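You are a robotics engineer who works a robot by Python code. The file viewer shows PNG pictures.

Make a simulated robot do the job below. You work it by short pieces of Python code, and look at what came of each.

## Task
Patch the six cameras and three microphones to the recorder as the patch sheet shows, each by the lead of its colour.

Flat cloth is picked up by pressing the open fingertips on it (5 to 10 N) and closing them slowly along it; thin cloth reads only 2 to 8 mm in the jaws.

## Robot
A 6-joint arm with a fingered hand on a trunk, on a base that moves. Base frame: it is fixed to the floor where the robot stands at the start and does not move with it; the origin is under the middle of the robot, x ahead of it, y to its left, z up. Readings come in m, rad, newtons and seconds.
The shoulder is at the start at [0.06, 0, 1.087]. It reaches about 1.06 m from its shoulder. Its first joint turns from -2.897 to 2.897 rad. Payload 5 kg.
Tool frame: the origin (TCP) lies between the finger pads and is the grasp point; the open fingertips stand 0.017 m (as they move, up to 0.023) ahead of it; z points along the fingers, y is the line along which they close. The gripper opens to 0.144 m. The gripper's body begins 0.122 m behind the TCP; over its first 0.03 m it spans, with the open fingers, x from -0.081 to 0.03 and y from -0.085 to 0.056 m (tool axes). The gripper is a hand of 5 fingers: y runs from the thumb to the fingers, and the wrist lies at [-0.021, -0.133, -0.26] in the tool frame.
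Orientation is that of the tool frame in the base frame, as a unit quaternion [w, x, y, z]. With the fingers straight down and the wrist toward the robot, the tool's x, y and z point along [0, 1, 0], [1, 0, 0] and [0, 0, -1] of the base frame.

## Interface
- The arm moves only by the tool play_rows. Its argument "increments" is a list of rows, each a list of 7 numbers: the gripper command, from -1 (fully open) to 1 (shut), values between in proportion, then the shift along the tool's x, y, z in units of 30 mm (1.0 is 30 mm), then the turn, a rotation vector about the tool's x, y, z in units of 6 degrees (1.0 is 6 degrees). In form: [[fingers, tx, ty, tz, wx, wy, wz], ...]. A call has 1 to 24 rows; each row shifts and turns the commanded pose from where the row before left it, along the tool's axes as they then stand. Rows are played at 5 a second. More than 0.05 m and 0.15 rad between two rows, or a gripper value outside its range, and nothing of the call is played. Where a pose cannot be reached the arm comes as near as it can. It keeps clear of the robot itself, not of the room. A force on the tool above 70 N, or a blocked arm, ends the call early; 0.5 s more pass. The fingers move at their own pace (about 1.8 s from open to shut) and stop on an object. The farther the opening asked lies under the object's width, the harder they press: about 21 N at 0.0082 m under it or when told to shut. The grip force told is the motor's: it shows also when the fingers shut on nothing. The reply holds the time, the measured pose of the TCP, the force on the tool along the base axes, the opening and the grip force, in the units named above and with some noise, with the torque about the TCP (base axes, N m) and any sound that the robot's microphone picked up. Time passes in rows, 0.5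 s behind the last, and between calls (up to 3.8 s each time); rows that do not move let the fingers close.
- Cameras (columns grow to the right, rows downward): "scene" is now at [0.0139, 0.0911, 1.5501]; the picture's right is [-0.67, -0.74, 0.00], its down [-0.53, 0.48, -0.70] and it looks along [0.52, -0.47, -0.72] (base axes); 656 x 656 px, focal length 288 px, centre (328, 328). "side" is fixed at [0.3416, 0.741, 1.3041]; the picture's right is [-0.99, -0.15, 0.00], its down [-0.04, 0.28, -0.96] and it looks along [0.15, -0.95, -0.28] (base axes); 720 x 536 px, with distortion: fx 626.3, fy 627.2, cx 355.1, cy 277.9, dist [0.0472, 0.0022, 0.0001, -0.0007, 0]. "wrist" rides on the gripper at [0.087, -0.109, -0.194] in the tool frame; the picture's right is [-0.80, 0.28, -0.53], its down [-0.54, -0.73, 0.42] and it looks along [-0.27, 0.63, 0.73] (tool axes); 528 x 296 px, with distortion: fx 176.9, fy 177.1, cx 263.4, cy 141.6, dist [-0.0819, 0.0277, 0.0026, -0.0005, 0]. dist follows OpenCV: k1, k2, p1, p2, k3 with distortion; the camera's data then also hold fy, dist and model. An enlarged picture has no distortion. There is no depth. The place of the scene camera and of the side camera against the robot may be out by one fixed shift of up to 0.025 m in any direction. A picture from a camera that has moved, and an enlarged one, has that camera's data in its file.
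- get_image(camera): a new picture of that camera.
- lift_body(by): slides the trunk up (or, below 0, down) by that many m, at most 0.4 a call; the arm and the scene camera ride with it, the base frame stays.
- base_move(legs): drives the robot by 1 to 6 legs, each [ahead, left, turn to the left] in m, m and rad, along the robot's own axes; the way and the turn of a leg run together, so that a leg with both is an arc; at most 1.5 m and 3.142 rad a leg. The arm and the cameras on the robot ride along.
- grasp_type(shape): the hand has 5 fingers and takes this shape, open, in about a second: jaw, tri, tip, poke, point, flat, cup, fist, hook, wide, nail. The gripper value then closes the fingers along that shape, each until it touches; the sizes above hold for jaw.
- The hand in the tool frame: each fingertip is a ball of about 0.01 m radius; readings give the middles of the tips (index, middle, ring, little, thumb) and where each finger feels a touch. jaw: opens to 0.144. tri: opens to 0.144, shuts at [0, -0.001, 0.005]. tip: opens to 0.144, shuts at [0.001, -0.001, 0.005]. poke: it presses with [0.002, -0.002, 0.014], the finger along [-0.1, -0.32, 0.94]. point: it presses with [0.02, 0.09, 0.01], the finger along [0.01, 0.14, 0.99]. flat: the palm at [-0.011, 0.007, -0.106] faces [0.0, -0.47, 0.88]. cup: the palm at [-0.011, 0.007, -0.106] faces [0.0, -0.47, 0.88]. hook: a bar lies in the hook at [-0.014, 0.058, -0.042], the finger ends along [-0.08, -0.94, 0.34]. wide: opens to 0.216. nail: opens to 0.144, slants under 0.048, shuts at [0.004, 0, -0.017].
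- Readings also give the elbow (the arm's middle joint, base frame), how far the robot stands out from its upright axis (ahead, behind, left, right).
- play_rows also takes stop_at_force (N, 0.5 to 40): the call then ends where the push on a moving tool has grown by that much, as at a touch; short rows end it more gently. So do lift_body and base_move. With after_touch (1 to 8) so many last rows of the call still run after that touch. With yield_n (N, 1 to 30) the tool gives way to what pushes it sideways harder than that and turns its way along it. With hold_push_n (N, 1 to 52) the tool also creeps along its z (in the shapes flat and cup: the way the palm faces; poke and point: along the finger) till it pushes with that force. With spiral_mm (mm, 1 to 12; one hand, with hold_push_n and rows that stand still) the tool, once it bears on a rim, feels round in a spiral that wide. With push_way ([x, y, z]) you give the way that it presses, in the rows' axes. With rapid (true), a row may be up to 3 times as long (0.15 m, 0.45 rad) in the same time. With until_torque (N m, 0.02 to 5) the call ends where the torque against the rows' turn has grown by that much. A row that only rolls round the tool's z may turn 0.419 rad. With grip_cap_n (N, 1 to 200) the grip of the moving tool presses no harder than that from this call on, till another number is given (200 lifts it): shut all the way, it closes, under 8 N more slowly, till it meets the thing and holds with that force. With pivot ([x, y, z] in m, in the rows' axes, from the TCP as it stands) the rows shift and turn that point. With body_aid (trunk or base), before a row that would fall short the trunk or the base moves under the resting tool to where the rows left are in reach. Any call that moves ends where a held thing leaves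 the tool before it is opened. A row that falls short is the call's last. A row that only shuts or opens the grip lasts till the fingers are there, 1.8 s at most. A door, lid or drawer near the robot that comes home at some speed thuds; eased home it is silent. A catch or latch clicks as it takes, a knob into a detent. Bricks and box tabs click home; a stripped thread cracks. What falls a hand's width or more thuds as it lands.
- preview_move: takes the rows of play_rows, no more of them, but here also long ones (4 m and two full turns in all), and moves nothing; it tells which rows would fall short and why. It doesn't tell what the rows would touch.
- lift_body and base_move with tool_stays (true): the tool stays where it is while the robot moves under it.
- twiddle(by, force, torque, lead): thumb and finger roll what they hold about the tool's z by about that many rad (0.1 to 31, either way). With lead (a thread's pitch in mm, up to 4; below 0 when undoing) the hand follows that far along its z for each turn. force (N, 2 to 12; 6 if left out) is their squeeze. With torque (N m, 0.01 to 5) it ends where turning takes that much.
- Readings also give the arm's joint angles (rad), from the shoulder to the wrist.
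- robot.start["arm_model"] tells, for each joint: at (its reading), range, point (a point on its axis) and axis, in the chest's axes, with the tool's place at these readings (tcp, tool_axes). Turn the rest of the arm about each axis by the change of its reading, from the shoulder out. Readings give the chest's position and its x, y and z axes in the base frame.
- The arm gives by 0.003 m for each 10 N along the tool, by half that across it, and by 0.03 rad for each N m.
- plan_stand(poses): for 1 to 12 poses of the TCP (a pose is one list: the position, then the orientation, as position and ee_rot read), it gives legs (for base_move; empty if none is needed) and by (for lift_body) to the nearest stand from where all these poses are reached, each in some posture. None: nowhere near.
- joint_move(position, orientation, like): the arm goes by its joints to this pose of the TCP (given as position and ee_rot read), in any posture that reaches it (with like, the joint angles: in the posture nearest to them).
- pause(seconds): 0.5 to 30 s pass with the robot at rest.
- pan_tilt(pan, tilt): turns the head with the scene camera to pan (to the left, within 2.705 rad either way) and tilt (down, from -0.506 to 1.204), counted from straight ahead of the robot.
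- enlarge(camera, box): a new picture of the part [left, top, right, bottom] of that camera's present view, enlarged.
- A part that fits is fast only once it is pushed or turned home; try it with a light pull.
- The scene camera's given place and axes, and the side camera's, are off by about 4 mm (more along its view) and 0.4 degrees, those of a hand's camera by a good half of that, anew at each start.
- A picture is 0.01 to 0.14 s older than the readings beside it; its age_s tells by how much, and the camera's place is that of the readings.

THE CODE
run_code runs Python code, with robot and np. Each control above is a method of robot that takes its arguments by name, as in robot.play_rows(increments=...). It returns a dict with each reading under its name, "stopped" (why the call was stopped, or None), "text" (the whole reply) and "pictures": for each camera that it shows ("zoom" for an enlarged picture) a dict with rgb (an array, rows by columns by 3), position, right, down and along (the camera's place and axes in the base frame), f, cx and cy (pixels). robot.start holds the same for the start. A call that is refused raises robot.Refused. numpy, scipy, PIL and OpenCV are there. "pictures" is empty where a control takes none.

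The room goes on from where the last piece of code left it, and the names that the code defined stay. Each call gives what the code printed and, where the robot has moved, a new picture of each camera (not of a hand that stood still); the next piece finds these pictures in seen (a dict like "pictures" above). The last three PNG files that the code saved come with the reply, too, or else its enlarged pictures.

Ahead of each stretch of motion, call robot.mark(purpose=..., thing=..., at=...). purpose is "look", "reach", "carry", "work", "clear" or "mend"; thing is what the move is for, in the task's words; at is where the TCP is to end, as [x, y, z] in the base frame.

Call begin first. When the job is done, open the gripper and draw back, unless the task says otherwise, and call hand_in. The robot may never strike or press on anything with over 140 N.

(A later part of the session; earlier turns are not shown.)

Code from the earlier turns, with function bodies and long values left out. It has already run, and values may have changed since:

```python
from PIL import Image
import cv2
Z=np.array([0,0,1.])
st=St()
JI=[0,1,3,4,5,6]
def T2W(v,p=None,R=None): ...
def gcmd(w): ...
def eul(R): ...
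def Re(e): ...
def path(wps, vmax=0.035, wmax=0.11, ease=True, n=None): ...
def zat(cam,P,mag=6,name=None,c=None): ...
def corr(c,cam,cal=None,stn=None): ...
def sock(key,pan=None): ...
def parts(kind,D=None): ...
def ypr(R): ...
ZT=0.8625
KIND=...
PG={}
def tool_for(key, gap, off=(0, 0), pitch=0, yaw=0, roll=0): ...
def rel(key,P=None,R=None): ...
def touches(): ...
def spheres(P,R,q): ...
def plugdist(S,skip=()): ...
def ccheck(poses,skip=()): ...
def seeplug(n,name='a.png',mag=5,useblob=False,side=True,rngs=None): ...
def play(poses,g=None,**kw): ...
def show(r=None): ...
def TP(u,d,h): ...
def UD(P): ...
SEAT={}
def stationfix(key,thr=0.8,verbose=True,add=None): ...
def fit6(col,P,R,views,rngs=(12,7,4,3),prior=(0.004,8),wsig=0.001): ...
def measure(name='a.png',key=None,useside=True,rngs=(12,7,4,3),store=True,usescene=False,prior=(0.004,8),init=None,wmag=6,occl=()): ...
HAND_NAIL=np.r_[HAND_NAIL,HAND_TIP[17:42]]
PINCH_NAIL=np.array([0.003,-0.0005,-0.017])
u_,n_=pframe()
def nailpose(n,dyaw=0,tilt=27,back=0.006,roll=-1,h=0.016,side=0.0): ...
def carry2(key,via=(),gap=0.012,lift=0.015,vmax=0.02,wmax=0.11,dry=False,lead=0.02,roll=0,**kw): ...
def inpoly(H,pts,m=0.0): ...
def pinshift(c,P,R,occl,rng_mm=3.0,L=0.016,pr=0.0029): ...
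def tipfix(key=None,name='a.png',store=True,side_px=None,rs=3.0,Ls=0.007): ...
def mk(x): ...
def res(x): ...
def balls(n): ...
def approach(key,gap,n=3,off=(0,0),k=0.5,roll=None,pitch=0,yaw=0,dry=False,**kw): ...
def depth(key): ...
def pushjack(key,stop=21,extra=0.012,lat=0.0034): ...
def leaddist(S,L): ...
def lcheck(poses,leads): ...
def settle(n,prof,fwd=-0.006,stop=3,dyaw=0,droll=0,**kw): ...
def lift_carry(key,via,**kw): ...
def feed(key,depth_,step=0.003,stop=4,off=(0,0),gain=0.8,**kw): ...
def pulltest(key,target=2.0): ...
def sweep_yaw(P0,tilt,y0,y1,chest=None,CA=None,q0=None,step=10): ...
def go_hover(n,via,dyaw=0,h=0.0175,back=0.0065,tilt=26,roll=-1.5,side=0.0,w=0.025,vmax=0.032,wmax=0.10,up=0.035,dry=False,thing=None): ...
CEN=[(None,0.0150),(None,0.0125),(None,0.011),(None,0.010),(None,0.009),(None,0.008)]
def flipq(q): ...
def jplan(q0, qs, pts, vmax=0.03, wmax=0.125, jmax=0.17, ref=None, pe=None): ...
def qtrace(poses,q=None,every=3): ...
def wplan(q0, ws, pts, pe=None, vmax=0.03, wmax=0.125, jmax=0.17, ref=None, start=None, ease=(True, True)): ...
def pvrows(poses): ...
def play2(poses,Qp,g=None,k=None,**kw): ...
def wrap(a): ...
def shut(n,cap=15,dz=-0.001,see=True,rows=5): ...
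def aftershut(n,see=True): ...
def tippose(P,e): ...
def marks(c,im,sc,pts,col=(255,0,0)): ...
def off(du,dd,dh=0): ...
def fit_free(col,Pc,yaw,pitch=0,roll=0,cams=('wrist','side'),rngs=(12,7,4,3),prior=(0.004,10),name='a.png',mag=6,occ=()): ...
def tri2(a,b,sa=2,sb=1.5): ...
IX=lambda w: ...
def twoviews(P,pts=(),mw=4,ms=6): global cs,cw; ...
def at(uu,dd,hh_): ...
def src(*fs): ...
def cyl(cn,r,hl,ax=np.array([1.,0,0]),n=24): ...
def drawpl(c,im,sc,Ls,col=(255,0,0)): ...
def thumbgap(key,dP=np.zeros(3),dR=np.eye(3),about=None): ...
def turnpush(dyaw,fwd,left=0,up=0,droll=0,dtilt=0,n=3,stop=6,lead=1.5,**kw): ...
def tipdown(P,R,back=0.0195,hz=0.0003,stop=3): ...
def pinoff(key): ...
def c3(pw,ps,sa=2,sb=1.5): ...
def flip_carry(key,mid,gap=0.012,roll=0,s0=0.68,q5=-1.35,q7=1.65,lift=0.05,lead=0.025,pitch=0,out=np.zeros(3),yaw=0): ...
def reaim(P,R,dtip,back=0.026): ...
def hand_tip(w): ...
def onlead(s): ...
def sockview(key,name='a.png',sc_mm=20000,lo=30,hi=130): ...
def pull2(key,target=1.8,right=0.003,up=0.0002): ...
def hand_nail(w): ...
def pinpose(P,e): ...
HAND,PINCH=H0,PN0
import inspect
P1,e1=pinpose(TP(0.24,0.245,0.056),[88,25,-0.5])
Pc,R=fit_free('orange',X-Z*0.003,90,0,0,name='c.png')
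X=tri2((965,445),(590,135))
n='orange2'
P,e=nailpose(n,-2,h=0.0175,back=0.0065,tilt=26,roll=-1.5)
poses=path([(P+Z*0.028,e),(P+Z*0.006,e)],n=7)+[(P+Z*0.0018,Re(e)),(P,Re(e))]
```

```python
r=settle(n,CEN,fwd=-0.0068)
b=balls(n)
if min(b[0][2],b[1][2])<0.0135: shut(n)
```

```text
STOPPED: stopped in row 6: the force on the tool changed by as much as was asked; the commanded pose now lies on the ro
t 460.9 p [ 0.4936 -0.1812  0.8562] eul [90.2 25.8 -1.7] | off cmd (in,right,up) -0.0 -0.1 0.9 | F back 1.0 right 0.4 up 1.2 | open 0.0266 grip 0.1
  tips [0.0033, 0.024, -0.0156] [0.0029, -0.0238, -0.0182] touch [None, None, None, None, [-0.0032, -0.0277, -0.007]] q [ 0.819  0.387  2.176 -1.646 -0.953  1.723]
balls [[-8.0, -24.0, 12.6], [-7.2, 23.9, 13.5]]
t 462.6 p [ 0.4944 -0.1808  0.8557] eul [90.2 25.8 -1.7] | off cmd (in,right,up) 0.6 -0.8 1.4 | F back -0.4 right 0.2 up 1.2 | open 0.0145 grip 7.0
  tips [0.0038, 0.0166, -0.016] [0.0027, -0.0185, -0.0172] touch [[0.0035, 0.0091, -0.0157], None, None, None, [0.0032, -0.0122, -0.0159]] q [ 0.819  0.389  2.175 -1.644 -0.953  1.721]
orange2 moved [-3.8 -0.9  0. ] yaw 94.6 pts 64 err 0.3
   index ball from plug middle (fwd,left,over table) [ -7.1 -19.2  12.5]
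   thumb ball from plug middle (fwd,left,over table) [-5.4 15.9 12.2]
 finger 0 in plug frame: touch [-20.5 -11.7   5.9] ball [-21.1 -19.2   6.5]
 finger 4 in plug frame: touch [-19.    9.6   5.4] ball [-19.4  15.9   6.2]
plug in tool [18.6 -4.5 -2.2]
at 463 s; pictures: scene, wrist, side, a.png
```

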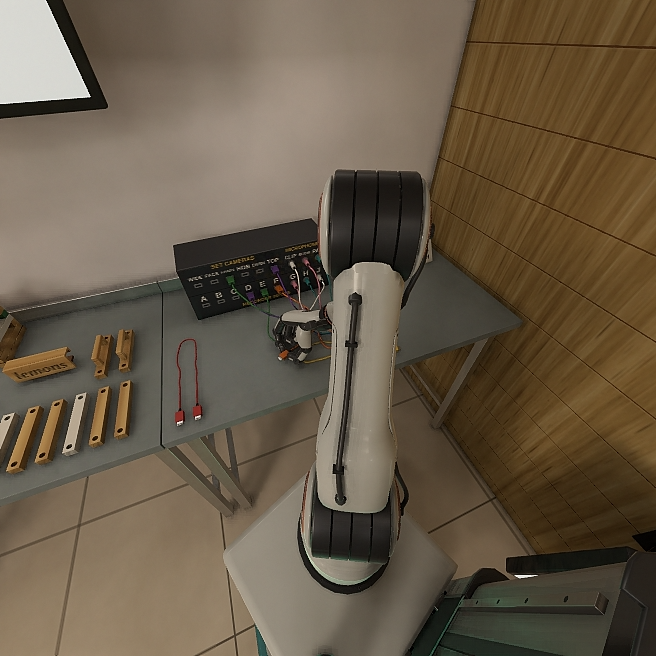

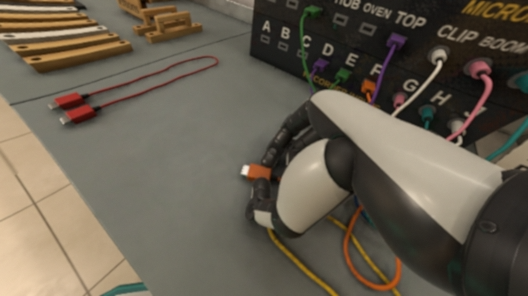

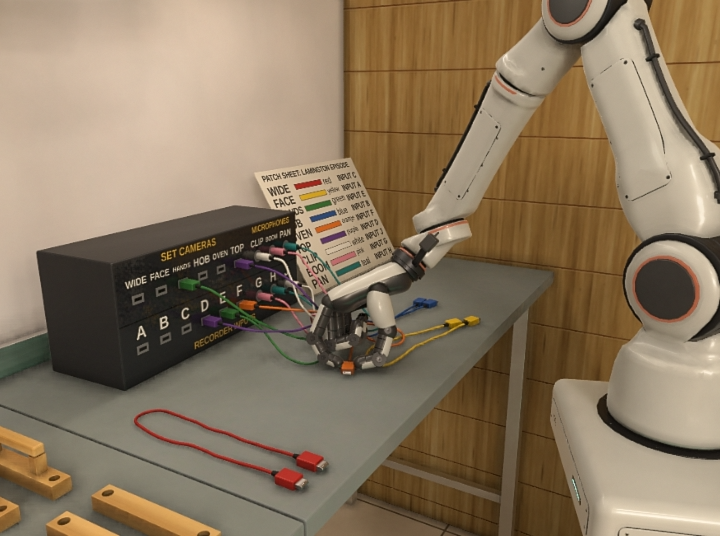

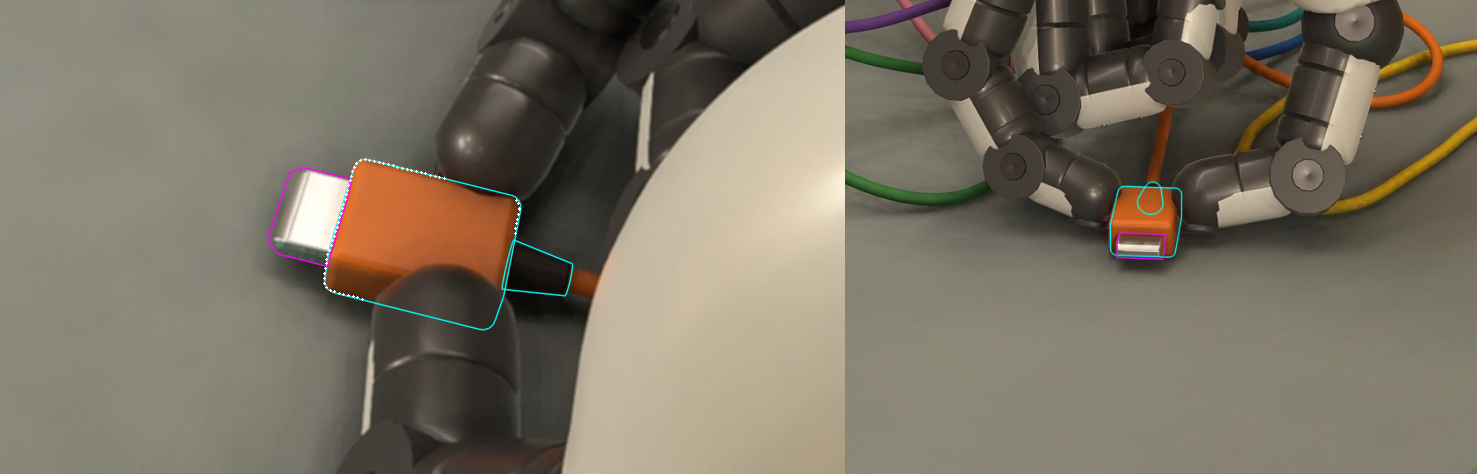

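```python
P,R=measure(); touches()
key='U5'
poses,Qp=flip_carry(key,[(0.4,TP(0.215,0.215,0.115)),(0.78,TP(0.232,0.125,0.148))],gap=.011,s0=.45,q5=-1.15,q7=1.6,lift=.04)
ccheck(poses); _=qtrace(poses,every=2); print(len(poses)); print(Qp[::3][:,JI].round(2))
print(pvrows(poses[:24]))
```

```text
plug in tool [18.2 -4.  -2.5] ypr in grip [5.4 2.3 0.8] pts [78, 60] err mm 0.04 wrist shift [ 0.1 -0.6  0.9]
 finger 0 in plug frame: touch [-20.  -11.1   6.1] ball [-20.6 -18.6   6.6]
 finger 4 in plug frame: touch [-18.3  10.1   5.8] ball [-18.7  16.5   6.6]
rows 22, box 29 mm (row 21, ball 0), plugs 7 mm (row 21, ball 12), table 5, joint step 0.17, ik err 0.0001, q [ 0.15  0.51  0.    1.57 -1.25  1.26  2.1 ]
0 [ 0.222  0.258 -0.001] [90. 26. -2.] [ 0.81  0.38  2.17 -1.66 -0.95  1.74]
2 [0.222 0.257 0.019] [84. 24. -3.] [ 0.81  0.28  2.26 -1.59 -0.86  1.72]
4 [0.223 0.256 0.045] [71. 22. -5.] [ 0.75  0.1   2.41 -1.42 -0.65  1.66]
6 [0.219 0.235 0.079] [58. 20. -7.] [ 0.61 -0.05  2.47 -1.24 -0.34  1.61]
8 [0.213 0.203 0.104] [46. 19. -6.] [ 0.45 -0.07  2.4  -1.16 -0.01  1.61]
10 [0.22  0.169 0.121] [33. 17. -5.] [ 0.34 -0.01  2.26 -1.15  0.32  1.65]
12 [0.229 0.14  0.129] [19. 17. -3.] [ 0.27  0.09  2.12 -1.16  0.58  1.74]
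14 [0.233 0.113 0.131] [ 4. 19. -2.] [ 0.22  0.2   1.98 -1.18  0.82  1.86]
16 [0.234 0.087 0.129] [-10.  21.  -1.] [ 0.17  0.32  1.82 -1.21  1.04  2.  ]
18 [0.235 0.062 0.125] [-24.  25.  -1.] [ 0.14  0.45  1.66 -1.25  1.24  2.14]
20 [0.235 0.041 0.125] [-24.  25.  -1.] [ 0.15  0.5   1.58 -1.25  1.26  2.11]
21 [0.235 0.037 0.125] [-24.  25.  -1.] [ 0.15  0.51  1.57 -1.25  1.26  2.1 ]
22
[[ 0.81  0.37  2.17 -1.67 -0.96  1.76]
 [ 0.79  0.19  2.34 -1.5  -0.76  1.69]
 [ 0.61 -0.05  2.47 -1.23 -0.34  1.61]
 [ 0.39 -0.05  2.34 -1.15  0.16  1.61]
 [ 0.27  0.09  2.12 -1.16  0.58  1.74]
 [ 0.2   0.26  1.9  -1.19  0.93  1.93]
 [ 0.14  0.45  1.66 -1.25  1.24  2.14]
 [ 0.14  0.45  1.66 -1.25  1.24  2.14]]
every row is in reach
at 463 s; pictures: scene, wrist, side, a.png
```

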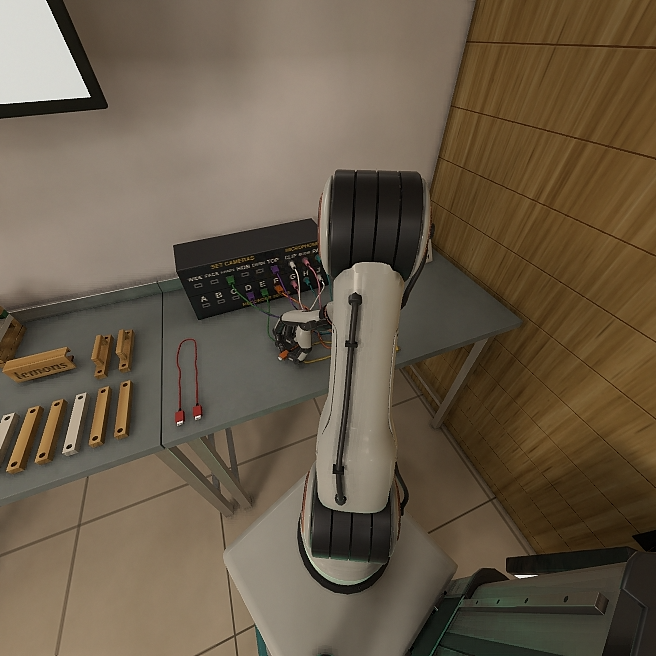

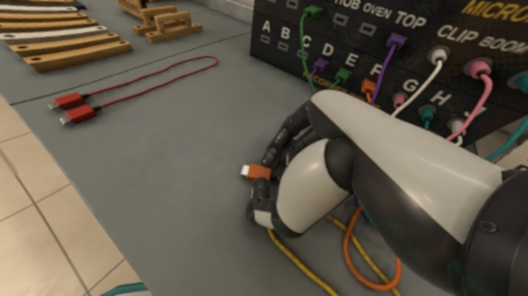

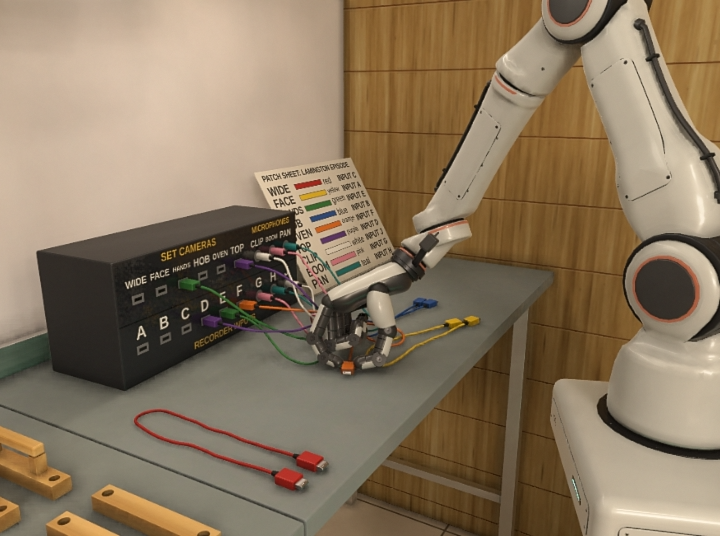

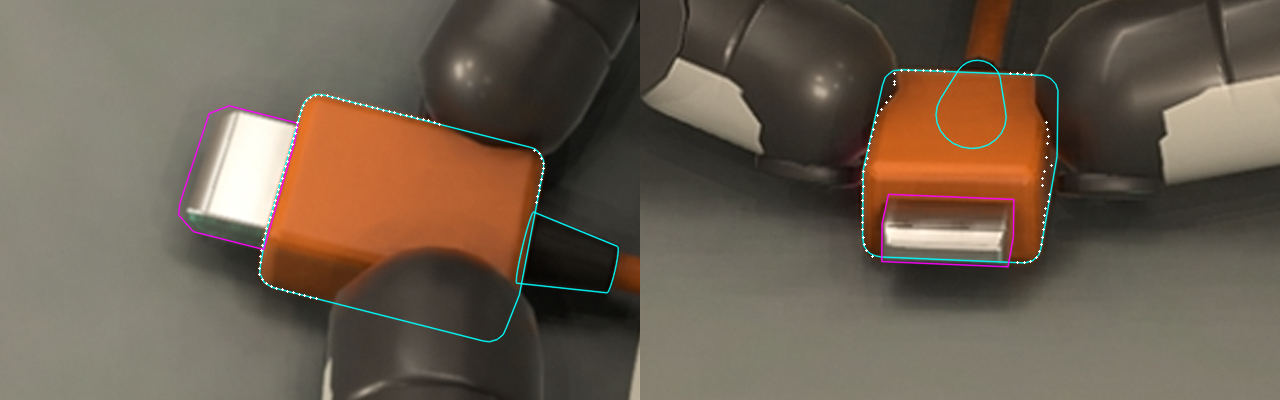

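```python
robot.mark(purpose='carry',thing='orange lead, plug to OVEN',at=list(poses[-1][0]))
r=play(poses[:15]); show(); print('off plan',np.abs(st.q-Qp[14]).max().round(2))
twoviews(TP(0.3,0.16,0.08),[],2,3.5)
```

```text
t 466.8 p [ 0.6273 -0.2399  0.993 ] eul [ 4.1 19.  -2.2] | off cmd (in,right,up) -0.0 0.9 2.5 | F back 0.6 right 0.6 up -0.8 | open 0.0132 grip 6.5
  tips [0.0037, 0.0169, -0.0144] [0.0027, -0.0185, -0.0172] touch [[0.004, 0.0095, -0.0158], None, None, None, [0.0033, -0.0102, -0.0171]] q [ 0.225  0.187  1.984 -1.18   0.81   1.868]
off plan 0.01
at 467 s; pictures: scene, wrist, side, a.png, b.png
```

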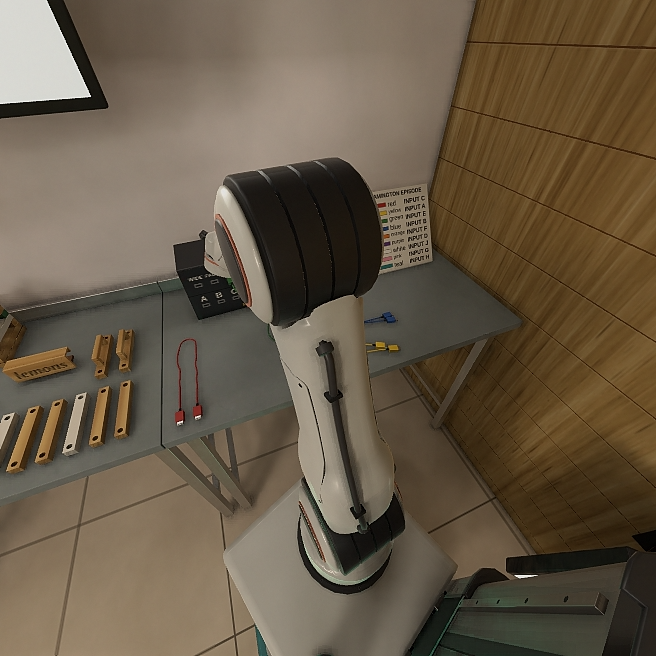

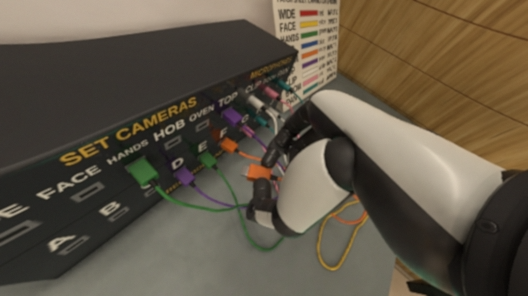

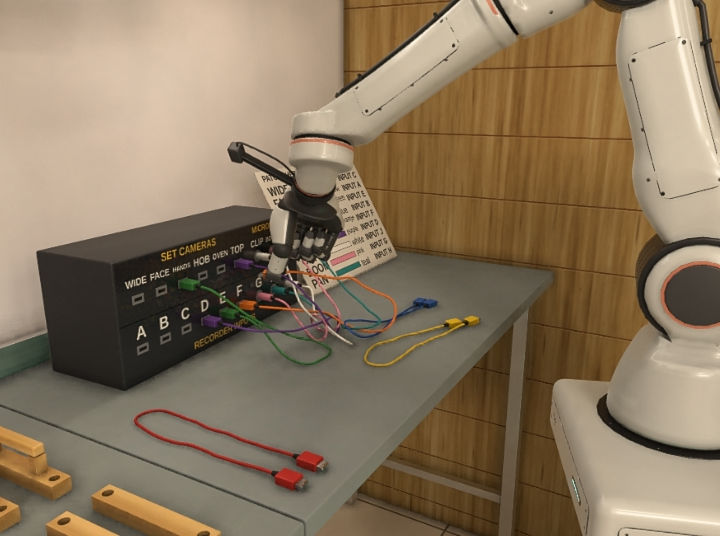

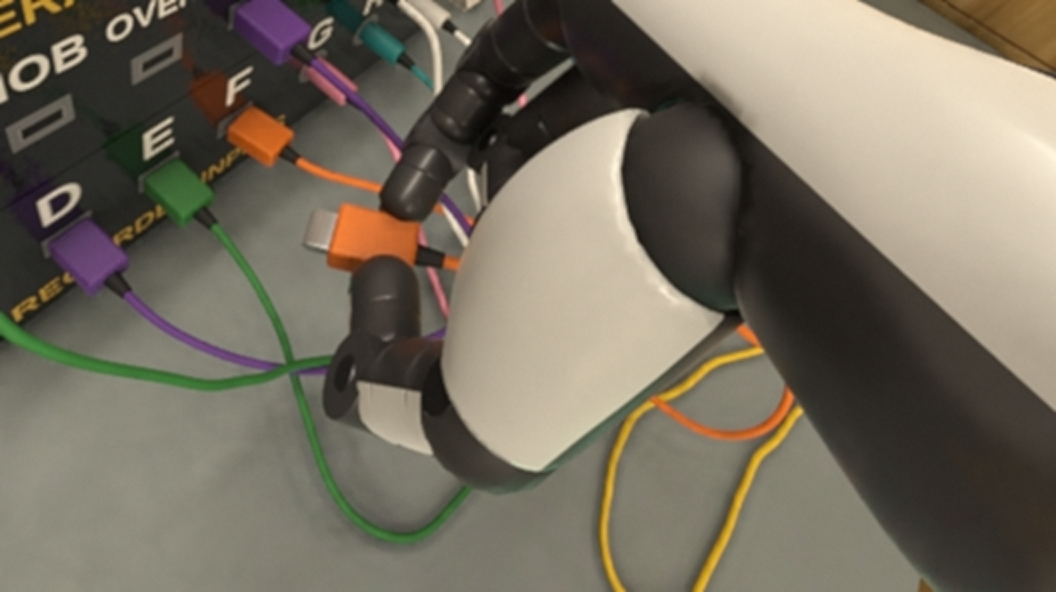

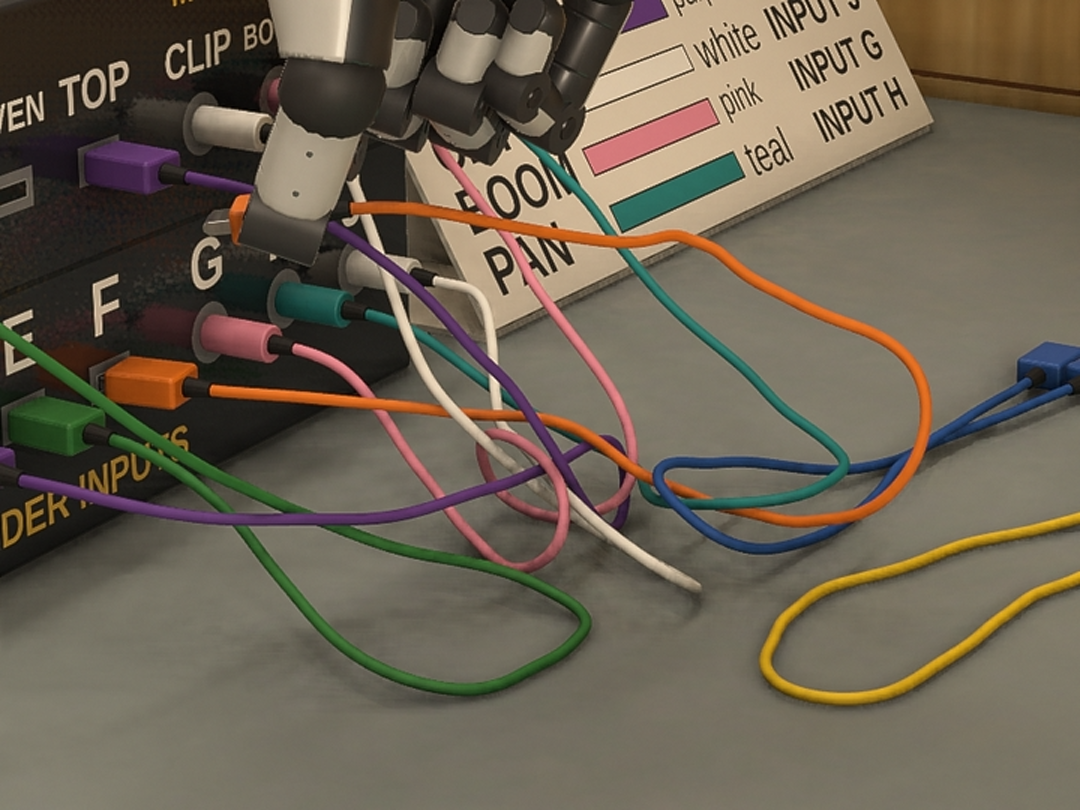

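```python
P,R=measure(); touches()
poses=carry2(key,gap=0.011,lift=0,lead=0.02,vmax=0.02,wmax=0.11,dry=True); print(len(poses))
approach(key,0.0025,dry=True,yaw=-0.5)
print(UD(sock('U6')))
```

```text
plug in tool [18.7 -3.6 -1.7] ypr in grip [ 5.8  2.  -2.6] pts [72, 0] err mm 0.01 wrist shift [-0.  0.  0.]
 finger 0 in plug frame: touch [-20.5 -11.3   6.1] ball [-20.9 -18.7   4.4]
 finger 4 in plug frame: touch [-19.6   8.3   7.8] ball [-19.4  16.6   8. ]
rows 9, box 30 mm (row 8, ball 3), plugs 6 mm (row 8, ball 12), table 131, joint step 0.09, ik err 0.0000, q [ 0.17  0.5   0.    1.57 -1.17  1.22  2.09]
end [0.234 0.037 0.126] [-25.9  24.7   2.6]
9
seated: [-26.4  24.7   2.6] rows 1, box 5 mm (row 0, ball 3), plugs -3 mm (row 0, ball 12), table 131, joint step 0.52, ik err 0.0000, q [ 0.17  0.56  0.    1.47 -1.17  1.25  2.05]
[ 0.2801 -0.      0.135 ]
at 467 s; pictures: a.png
```

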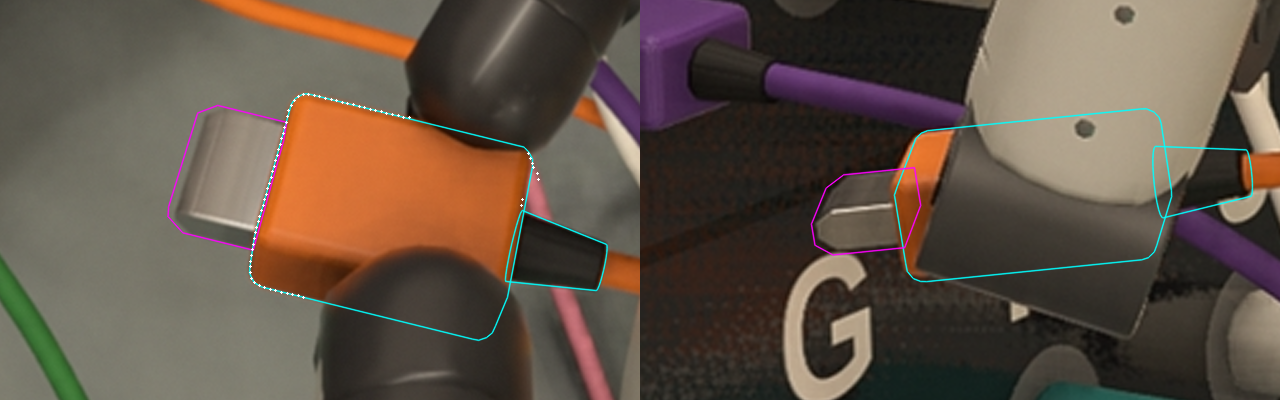

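```python
print(HAND_NAIL.round(4))
Pt,Rt=tool_for(key,-0.013,yaw=-0.5)
S=spheres(Pt,Rt,st.q)
dp=plugdist(S,())
for i in range(16): print(i,(UD(S[i,:3])*1000).round(0),S[i,3],round(dp[i]*1000,1))
for i in range(5): print(st.r['fingertips'][i])
```

```text
[[ 0.003  -0.021  -0.0175  0.01  ]
 [ 0.0027 -0.0313 -0.0203  0.0105]
 [ 0.0023 -0.0417 -0.0232  0.011 ]
 [ 0.002  -0.052  -0.026   0.0115]
 [ 0.001  -0.053  -0.042   0.013 ]
 [ 0.0005 -0.053  -0.0575  0.0145]
 [ 0.     -0.053  -0.073   0.016 ]
 [ 0.005  -0.048  -0.09    0.02  ]
 [ 0.0065 -0.043  -0.1075  0.021 ]
 [ 0.008  -0.038  -0.125   0.022 ]
 [ 0.002   0.02   -0.016   0.009 ]
 [ 0.002   0.0305 -0.021   0.0095]
 [ 0.002   0.041  -0.026   0.01  ]
 [ 0.003   0.052  -0.04    0.011 ]
 [ 0.004   0.062  -0.055   0.014 ]
 [ 0.006   0.056  -0.072   0.013 ]
 [ 0.008   0.049  -0.0885  0.0145]
 [ 0.01    0.042  -0.105   0.016 ]
 [-0.014   0.012  -0.045   0.013 ]
 [-0.014   0.03   -0.0455  0.0135]
 [-0.014   0.048  -0.046   0.014 ]
 [-0.037   0.     -0.058   0.013 ]
 [-0.0385  0.02   -0.0565  0.0135]
 [-0.04    0.04   -0.055   0.014 ]
 [-0.056  -0.008  -0.069   0.013 ]
 [-0.061   0.007  -0.066   0.0135]
 [-0.066   0.022  -0.063   0.014 ]
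 [-0.062   0.015  -0.09    0.018 ]
 [-0.0585 -0.0025 -0.11    0.022 ]
 [-0.055  -0.02   -0.13    0.026 ]
 [-0.02    0.     -0.125   0.035 ]
 [-0.0205 -0.025  -0.1375  0.0355]
 [-0.021  -0.05   -0.15    0.036 ]
 [-0.021  -0.07   -0.176   0.033 ]
 [-0.021  -0.0817 -0.1917  0.033 ]
 [-0.021  -0.0933 -0.2073  0.033 ]
 [-0.021  -0.105  -0.223   0.033 ]
 [ 0.02   -0.085  -0.185   0.009 ]
 [ 0.035  -0.0925 -0.1888  0.009 ]
 [ 0.05   -0.1    -0.1925  0.009 ]
 [ 0.065  -0.1075 -0.1962  0.009 ]
 [ 0.08   -0.115  -0.2     0.009 ]
 [ 0.091  -0.118  -0.205   0.02  ]]
0 [213.  16. 144.] 0.01 47.4
1 [202.  16. 146.] 0.0105 46.1
2 [192.  17. 149.] 0.011 35.8
3 [182.  17. 152.] 0.0115 25.9
4 [180.  24. 166.] 0.013 29.7
5 [180.  31. 180.] 0.014499999999999999 37.5
6 [180.  38. 194.] 0.016 47.7
7 [185.  42. 211.] 0.02 61.7
8 [190.  48. 228.] 0.020999999999999998 78.3
9 [195.  55. 244.] 0.022 95.1
10 [253.  21. 140.] 0.009 7.7
11 [264.  24. 144.] 0.0095 -2.4
12 [274.  27. 148.] 0.01 -2.8
13 [285.  33. 161.] 0.011 9.6
14 [295.  40. 175.] 0.014 21.9
15 [289.  45. 191.] 0.013 39.7
[0.0037, 0.0169, -0.0144]
[-0.0122, -0.0032, -0.0842]
[-0.0362, -0.0058, -0.093]
[-0.0527, -0.007, -0.1]
[0.0027, -0.0185, -0.0172]
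at 467 s; pictures: none, as the robot has not moved
```

```python
Pt,Rt=tool_for(key,0.011,roll=-2,yaw=-1.5); et=eul(Rt)
poses=path([(Pt-n_*0.02+Z*0.002,et),(Pt,et)],0.02,0.11); ccheck(poses); print(et)
robot.mark(purpose='carry',thing='orange lead, plug to OVEN',at=list(Pt))
r=play(poses); show(); P,R=measure(key=key); touches()
Image.fromarray(cv2.resize(zat('wrist',sock('U5')+u_*0.025-n_*0.03,5)['rgb'],None,fx=2,fy=2,interpolation=cv2.INTER_CUBIC)).save('b.png')
```

```text
rows 9, box 28 mm (row 8, ball 3), plugs 8 mm (row 8, ball 12), table 132, joint step 0.09, ik err 0.0000, q [ 0.15  0.52  0.    1.55 -1.22  1.27  2.11]
[-26.4943  24.9629   0.3977]
t 469.0 p [ 0.7005 -0.2647  0.9852] eul [-26.9  25.2   0.8] | off cmd (in,right,up) 1.9 0.0 -0.1 | F back -0.8 right 0.4 up -1.2 | open 0.0137 grip 6.8
  tips [0.0036, 0.0174, -0.0156] [0.0027, -0.0185, -0.0172] touch [[0.0028, 0.0102, -0.0161], None, None, None, [0.003, -0.0092, -0.0172]] q [ 0.154  0.513  1.555 -1.215  1.265  2.112]
station fix [ 0.2  1.  -0.2  0.6  0.6 -2. ] [] [('L4', 53), ('L5', 34), ('L6', 25), ('L7', 0), ('U3', 93), ('U6', 66), ('U7', 9)]
plug in tool [19.3 -1.9 -3.7] ypr in grip [5.6 2.9 2.1] pts [56, 36] err mm 0.05 wrist shift [0.3 0.1 0.1]
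tip vs U5: right 1.9 up 2.3 gap 9.6 mm | yaw -1.9 pitch 1.2 roll 3.0
 finger 0 in plug frame: touch [-21.2  -9.9   5. ] ball [-21.  -17.1   5.2]
 finger 4 in plug frame: touch [-19.6   9.5   5.3] ball [-19.   18.8   4.8]
at 469 s; pictures: scene, wrist, side, a.png, b.png
```

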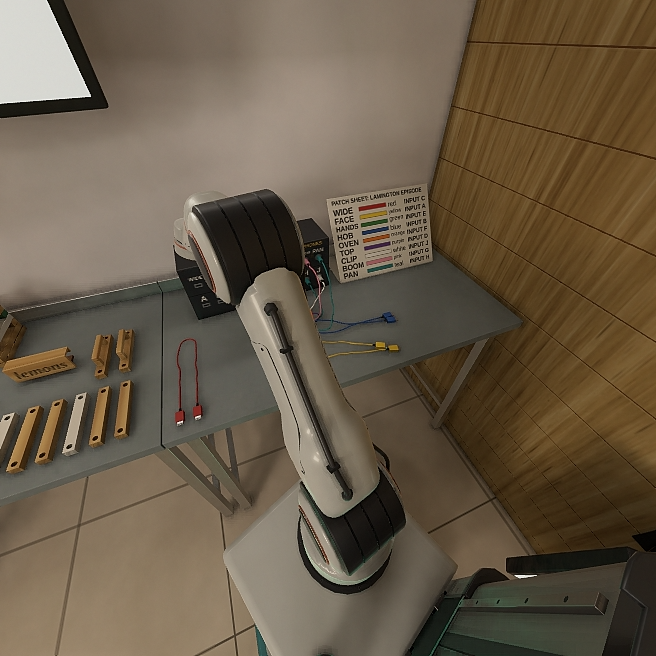

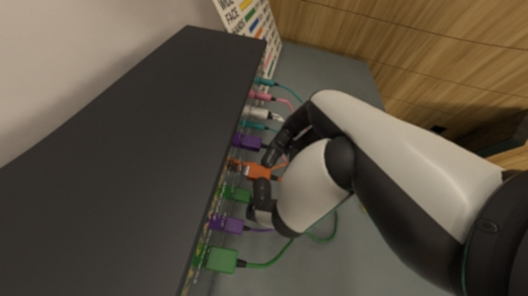

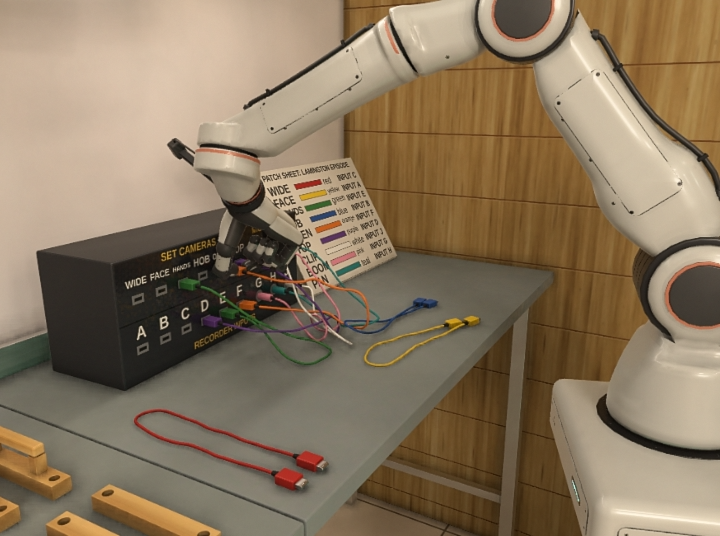

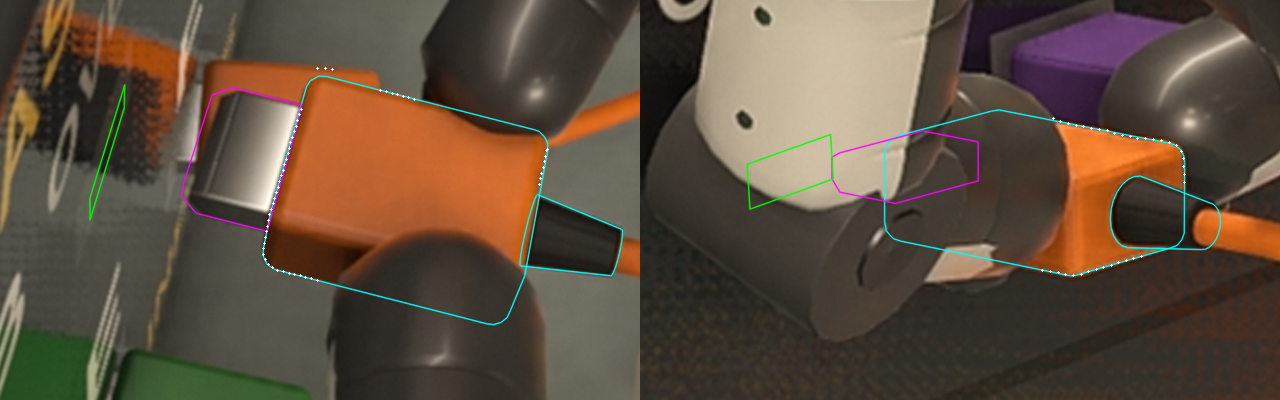

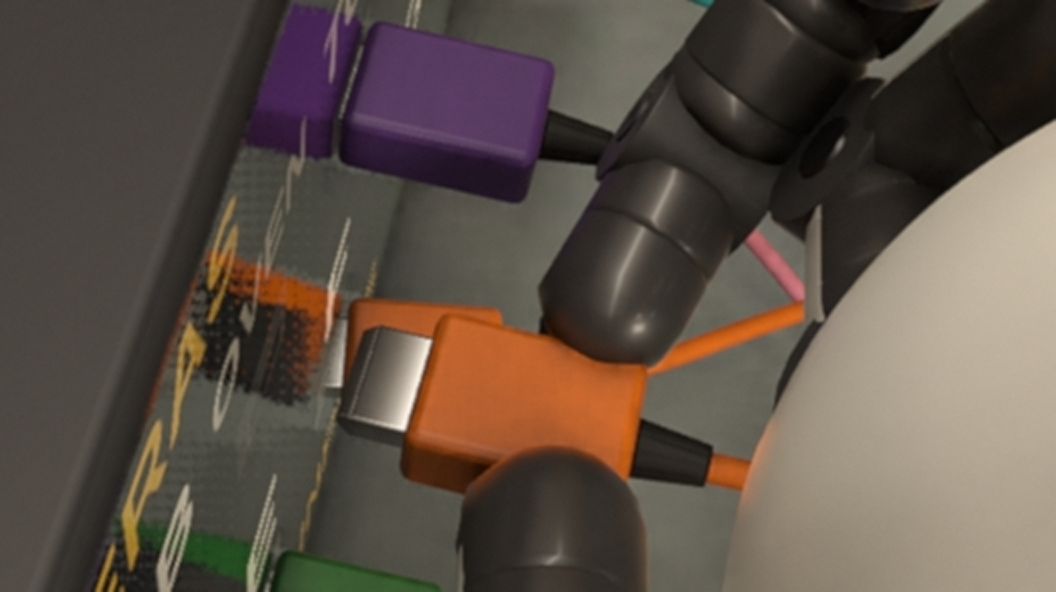

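```python
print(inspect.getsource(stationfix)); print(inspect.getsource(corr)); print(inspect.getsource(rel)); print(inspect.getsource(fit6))
for k,v in SEAT.items(): print(k,v[0],((UD(v[1])-UD(sock(k)))*1000).round(1),ypr(v[2]).round(1))
```

```text
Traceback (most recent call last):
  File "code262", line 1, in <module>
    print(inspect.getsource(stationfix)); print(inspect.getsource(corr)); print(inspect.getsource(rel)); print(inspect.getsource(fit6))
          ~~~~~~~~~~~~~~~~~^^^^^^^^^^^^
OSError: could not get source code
at 469 s; pictures: none, as the robot has not moved
```

```python
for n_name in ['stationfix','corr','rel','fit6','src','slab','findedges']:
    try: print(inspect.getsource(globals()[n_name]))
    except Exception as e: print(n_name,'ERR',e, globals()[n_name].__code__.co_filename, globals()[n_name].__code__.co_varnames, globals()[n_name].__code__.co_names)
for k,v in SEAT.items(): print(k,v[0],((UD(v[1])-UD(sock(k)))*1000).round(1),ypr(v[2]).round(1))
```

```text
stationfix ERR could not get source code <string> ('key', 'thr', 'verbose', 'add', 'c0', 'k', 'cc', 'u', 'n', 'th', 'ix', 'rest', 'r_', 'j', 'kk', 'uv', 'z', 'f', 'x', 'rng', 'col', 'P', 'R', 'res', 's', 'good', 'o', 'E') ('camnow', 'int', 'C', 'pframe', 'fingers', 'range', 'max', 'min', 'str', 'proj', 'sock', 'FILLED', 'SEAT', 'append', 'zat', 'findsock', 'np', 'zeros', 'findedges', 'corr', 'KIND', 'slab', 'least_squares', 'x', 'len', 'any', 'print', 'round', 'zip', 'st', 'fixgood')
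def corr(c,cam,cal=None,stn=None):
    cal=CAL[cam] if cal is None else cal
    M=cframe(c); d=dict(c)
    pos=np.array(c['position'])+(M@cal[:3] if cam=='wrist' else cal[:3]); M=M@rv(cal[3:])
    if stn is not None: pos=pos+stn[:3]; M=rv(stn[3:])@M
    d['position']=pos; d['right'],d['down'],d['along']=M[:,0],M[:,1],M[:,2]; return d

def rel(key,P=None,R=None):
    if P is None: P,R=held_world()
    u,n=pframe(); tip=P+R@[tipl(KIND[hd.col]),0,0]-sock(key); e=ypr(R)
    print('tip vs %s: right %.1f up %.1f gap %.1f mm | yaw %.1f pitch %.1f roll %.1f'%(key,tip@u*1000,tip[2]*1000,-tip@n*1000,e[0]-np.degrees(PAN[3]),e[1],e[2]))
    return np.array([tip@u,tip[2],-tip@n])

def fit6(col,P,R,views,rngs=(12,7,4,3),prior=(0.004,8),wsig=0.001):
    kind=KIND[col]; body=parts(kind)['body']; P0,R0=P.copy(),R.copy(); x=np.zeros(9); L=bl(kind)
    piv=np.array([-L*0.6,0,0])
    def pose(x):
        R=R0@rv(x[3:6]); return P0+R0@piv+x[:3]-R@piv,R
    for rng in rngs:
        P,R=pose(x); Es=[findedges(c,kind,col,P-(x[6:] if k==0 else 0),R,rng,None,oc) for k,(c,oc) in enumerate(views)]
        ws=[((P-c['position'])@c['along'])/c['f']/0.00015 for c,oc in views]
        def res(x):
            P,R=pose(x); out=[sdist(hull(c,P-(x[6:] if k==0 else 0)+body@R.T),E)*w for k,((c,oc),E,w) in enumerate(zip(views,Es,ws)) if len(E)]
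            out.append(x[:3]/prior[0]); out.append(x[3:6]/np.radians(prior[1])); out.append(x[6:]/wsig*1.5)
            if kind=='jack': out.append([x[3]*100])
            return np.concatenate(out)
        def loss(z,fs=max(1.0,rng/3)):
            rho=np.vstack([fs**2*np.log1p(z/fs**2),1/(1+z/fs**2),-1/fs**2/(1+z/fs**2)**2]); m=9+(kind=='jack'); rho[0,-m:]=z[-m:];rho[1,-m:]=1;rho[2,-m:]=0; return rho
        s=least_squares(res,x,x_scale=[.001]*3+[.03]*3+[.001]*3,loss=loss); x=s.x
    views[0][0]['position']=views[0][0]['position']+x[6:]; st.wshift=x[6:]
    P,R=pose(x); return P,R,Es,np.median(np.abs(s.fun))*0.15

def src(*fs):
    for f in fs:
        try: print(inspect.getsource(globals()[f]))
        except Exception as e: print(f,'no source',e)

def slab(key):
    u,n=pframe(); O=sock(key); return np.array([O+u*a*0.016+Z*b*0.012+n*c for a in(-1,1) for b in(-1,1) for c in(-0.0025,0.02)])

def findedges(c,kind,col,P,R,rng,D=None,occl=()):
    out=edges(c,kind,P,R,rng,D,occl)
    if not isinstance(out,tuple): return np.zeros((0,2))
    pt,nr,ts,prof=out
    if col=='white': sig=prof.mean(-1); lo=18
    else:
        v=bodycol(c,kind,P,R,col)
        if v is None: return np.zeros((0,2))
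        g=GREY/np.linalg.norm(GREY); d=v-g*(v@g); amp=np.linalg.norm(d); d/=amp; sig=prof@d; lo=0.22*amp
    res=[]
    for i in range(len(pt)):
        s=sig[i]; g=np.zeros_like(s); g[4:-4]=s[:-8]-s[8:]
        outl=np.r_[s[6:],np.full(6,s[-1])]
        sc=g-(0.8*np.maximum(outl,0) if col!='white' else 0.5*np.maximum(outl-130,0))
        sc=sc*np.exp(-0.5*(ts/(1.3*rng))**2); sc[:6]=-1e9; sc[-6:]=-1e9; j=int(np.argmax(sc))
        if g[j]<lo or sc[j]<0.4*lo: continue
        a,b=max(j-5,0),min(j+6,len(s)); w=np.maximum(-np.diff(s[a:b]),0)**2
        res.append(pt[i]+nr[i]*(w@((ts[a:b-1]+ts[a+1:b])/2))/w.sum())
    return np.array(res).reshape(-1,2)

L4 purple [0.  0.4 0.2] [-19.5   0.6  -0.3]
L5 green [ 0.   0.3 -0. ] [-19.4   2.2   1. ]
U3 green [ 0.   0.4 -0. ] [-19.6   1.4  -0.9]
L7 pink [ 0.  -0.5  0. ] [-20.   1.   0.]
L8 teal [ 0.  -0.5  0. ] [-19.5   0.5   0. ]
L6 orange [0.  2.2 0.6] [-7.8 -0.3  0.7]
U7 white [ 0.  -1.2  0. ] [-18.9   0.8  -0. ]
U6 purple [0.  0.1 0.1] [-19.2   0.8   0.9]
at 469 s; pictures: none, as the robot has not moved
```

```python
def plugocc(k):
    col,P,R=SEAT[k]; return P+parts(KIND[col])['body']@R.T
for i in range(2):
    P,R=measure(key=key,occl=[plugocc('L6')],prior=(0.003,3)); touches()
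P,R=measure(key=key,useside=False,store=False,name='b.png',occl=[plugocc('L6')],prior=(0.003,3))
```

```text
station fix [ 0.2  1.  -0.2  0.5  0.4 -2.8] [] [('L4', 53), ('L5', 34), ('L6', 25), ('L7', 0), ('U3', 93), ('U6', 66), ('U7', 8)]
plug in tool [19.3 -2.  -3.6] ypr in grip [5.9 2.6 1.9] pts [32, 35] err mm 0.03 wrist shift [0.3 0.1 0. ]
tip vs U5: right 1.8 up 2.1 gap 9.6 mm | yaw -1.6 pitch 0.9 roll 2.8
 finger 0 in plug frame: touch [-21.3  -9.8   5. ] ball [-21.1 -17.1   5.1]
 finger 4 in plug frame: touch [-19.6   9.5   5.3] ball [-18.9  18.8   4.8]
station fix [ 0.2  1.  -0.2  0.6  0.6 -2. ] [] [('L4', 53), ('L5', 34), ('L6', 25), ('L7', 0), ('U3', 93), ('U6', 66), ('U7', 9)]
plug in tool [19.3 -1.9 -3.5] ypr in grip [6.  2.5 1.9] pts [33, 35] err mm 0.03 wrist shift [0.3 0.1 0. ]
tip vs U5: right 1.8 up 2.1 gap 9.5 mm | yaw -1.5 pitch 0.8 roll 2.8
 finger 0 in plug frame: touch [-21.4  -9.8   5. ] ball [-21.2 -17.    5.1]
 finger 4 in plug frame: touch [-19.6   9.6   5.3] ball [-18.9  18.8   4.9]
station fix [ 0.2  1.  -0.2  0.5  0.5 -2.6] [] [('L4', 53), ('L5', 34), ('L6', 25), ('L7', 0), ('U3', 93), ('U6', 66), ('U7', 8)]
plug in tool [18.7 -1.3 -2.9] ypr in grip [5.7 1.8 1.8] pts [33] err mm 0.02 wrist shift [0. 0. 0.]
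tip vs U5: right 2.4 up 1.1 gap 9.9 mm | yaw -1.8 pitch 0.1 roll 2.7
at 469 s; pictures: a.png, b.png
```

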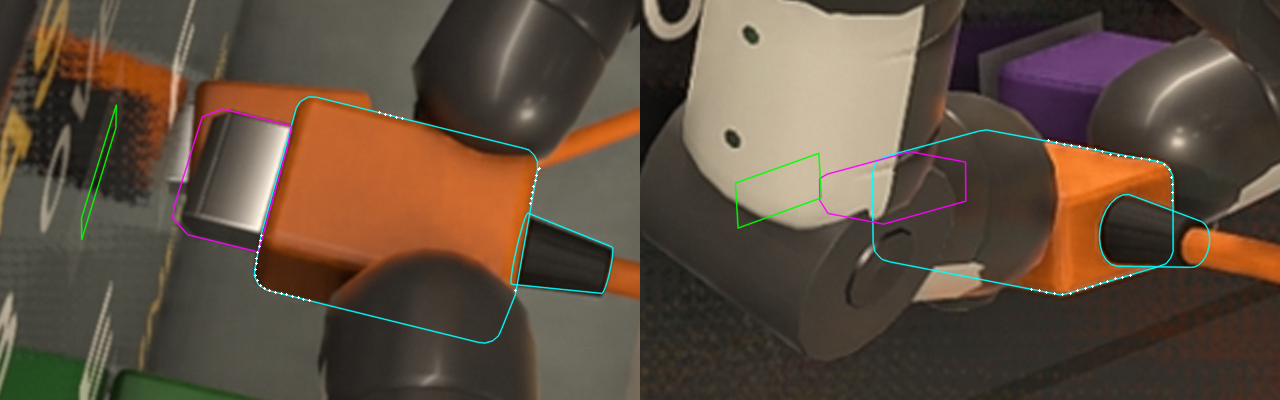

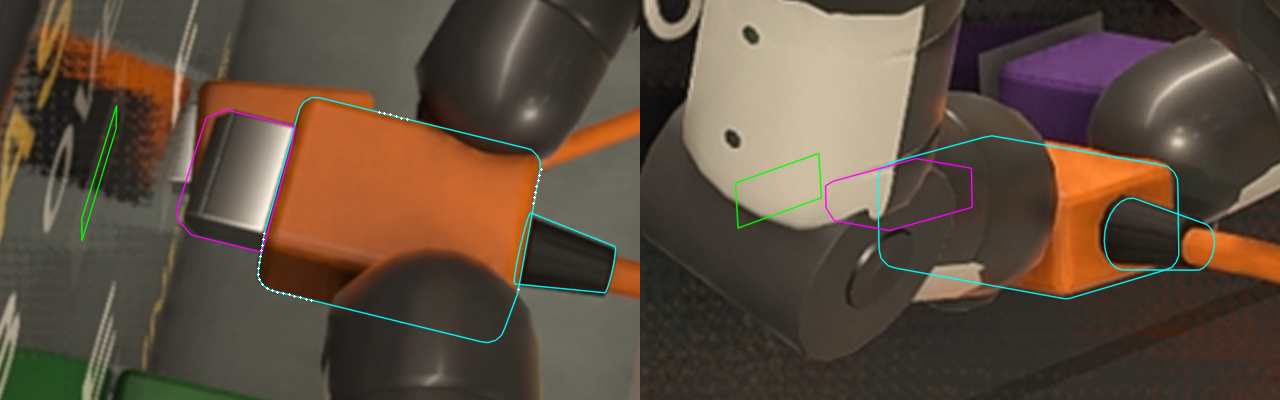

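```python
robot.mark(purpose='work',thing='orange plug into OVEN',at=list(tool_for(key,-0.01)[0]))
r=approach(key,0.0025,n=3,yaw=-1.5,roll=-1.5,k=0.7,grip_cap_n=200)
P,R=measure(key=key,occl=[plugocc('L6')],prior=(0.003,4)); touches()
Image.fromarray(cv2.resize(zat('wrist',sock('U5')+u_*0.025-n_*0.03,5)['rgb'],None,fx=2,fy=2,interpolation=cv2.INTER_CUBIC)).save('b.png')
Image.fromarray(cv2.resize(zat('side',sock('U5')+u_*0.025-n_*0.03,9)['rgb'],None,fx=1.3,fy=1.3,interpolation=cv2.INTER_CUBIC)).save('c.png')
```

```text
seated: [-24.8  24.8  -4. ] rows 1, box 4 mm (row 0, ball 3), plugs -0 mm (row 0, ball 12), table 130, joint step 0.11, ik err 0.0000, q [ 0.13  0.61  0.    1.44 -1.3   1.36  2.07]
t 469.9 p [ 0.7053 -0.2669  0.9863] eul [-24.5  24.7  -4.3] | off cmd (in,right,up) -0.3 1.5 2.7 | F back -0.1 right 0.5 up -0.9 | open 0.0137 grip 9.8
  tips [0.0036, 0.0174, -0.0156] [0.0027, -0.0185, -0.0172] touch [[0.0029, 0.0098, -0.0154], None, None, None, [0.0032, -0.0107, -0.0167]] q [ 0.129  0.557  1.513 -1.299  1.34   2.098]
station fix [-0.2  0.7  2.   0.5  1.1 -2.4] [] [('L4', 63), ('L5', 26), ('L6', 8), ('L7', 0), ('U3', 95), ('U6', 62), ('U7', 24)]
plug in tool [18.9 -2.5 -2. ] ypr in grip [5.6 2.5 2.3] pts [44, 36] err mm 0.06 wrist shift [0.2 0.  0.1]
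tip vs U5: right 1.0 up 1.1 gap 3.7 mm | yaw -1.7 pitch -0.1 roll -1.3
 finger 0 in plug frame: touch [-21.3 -10.    6. ] ball [-21.4 -17.6   6.8]
 finger 4 in plug frame: touch [-19.5  10.5   6.4] ball [-19.4  18.3   6.3]
at 470 s; pictures: scene, wrist, side, a.png, b.png, c.png
```

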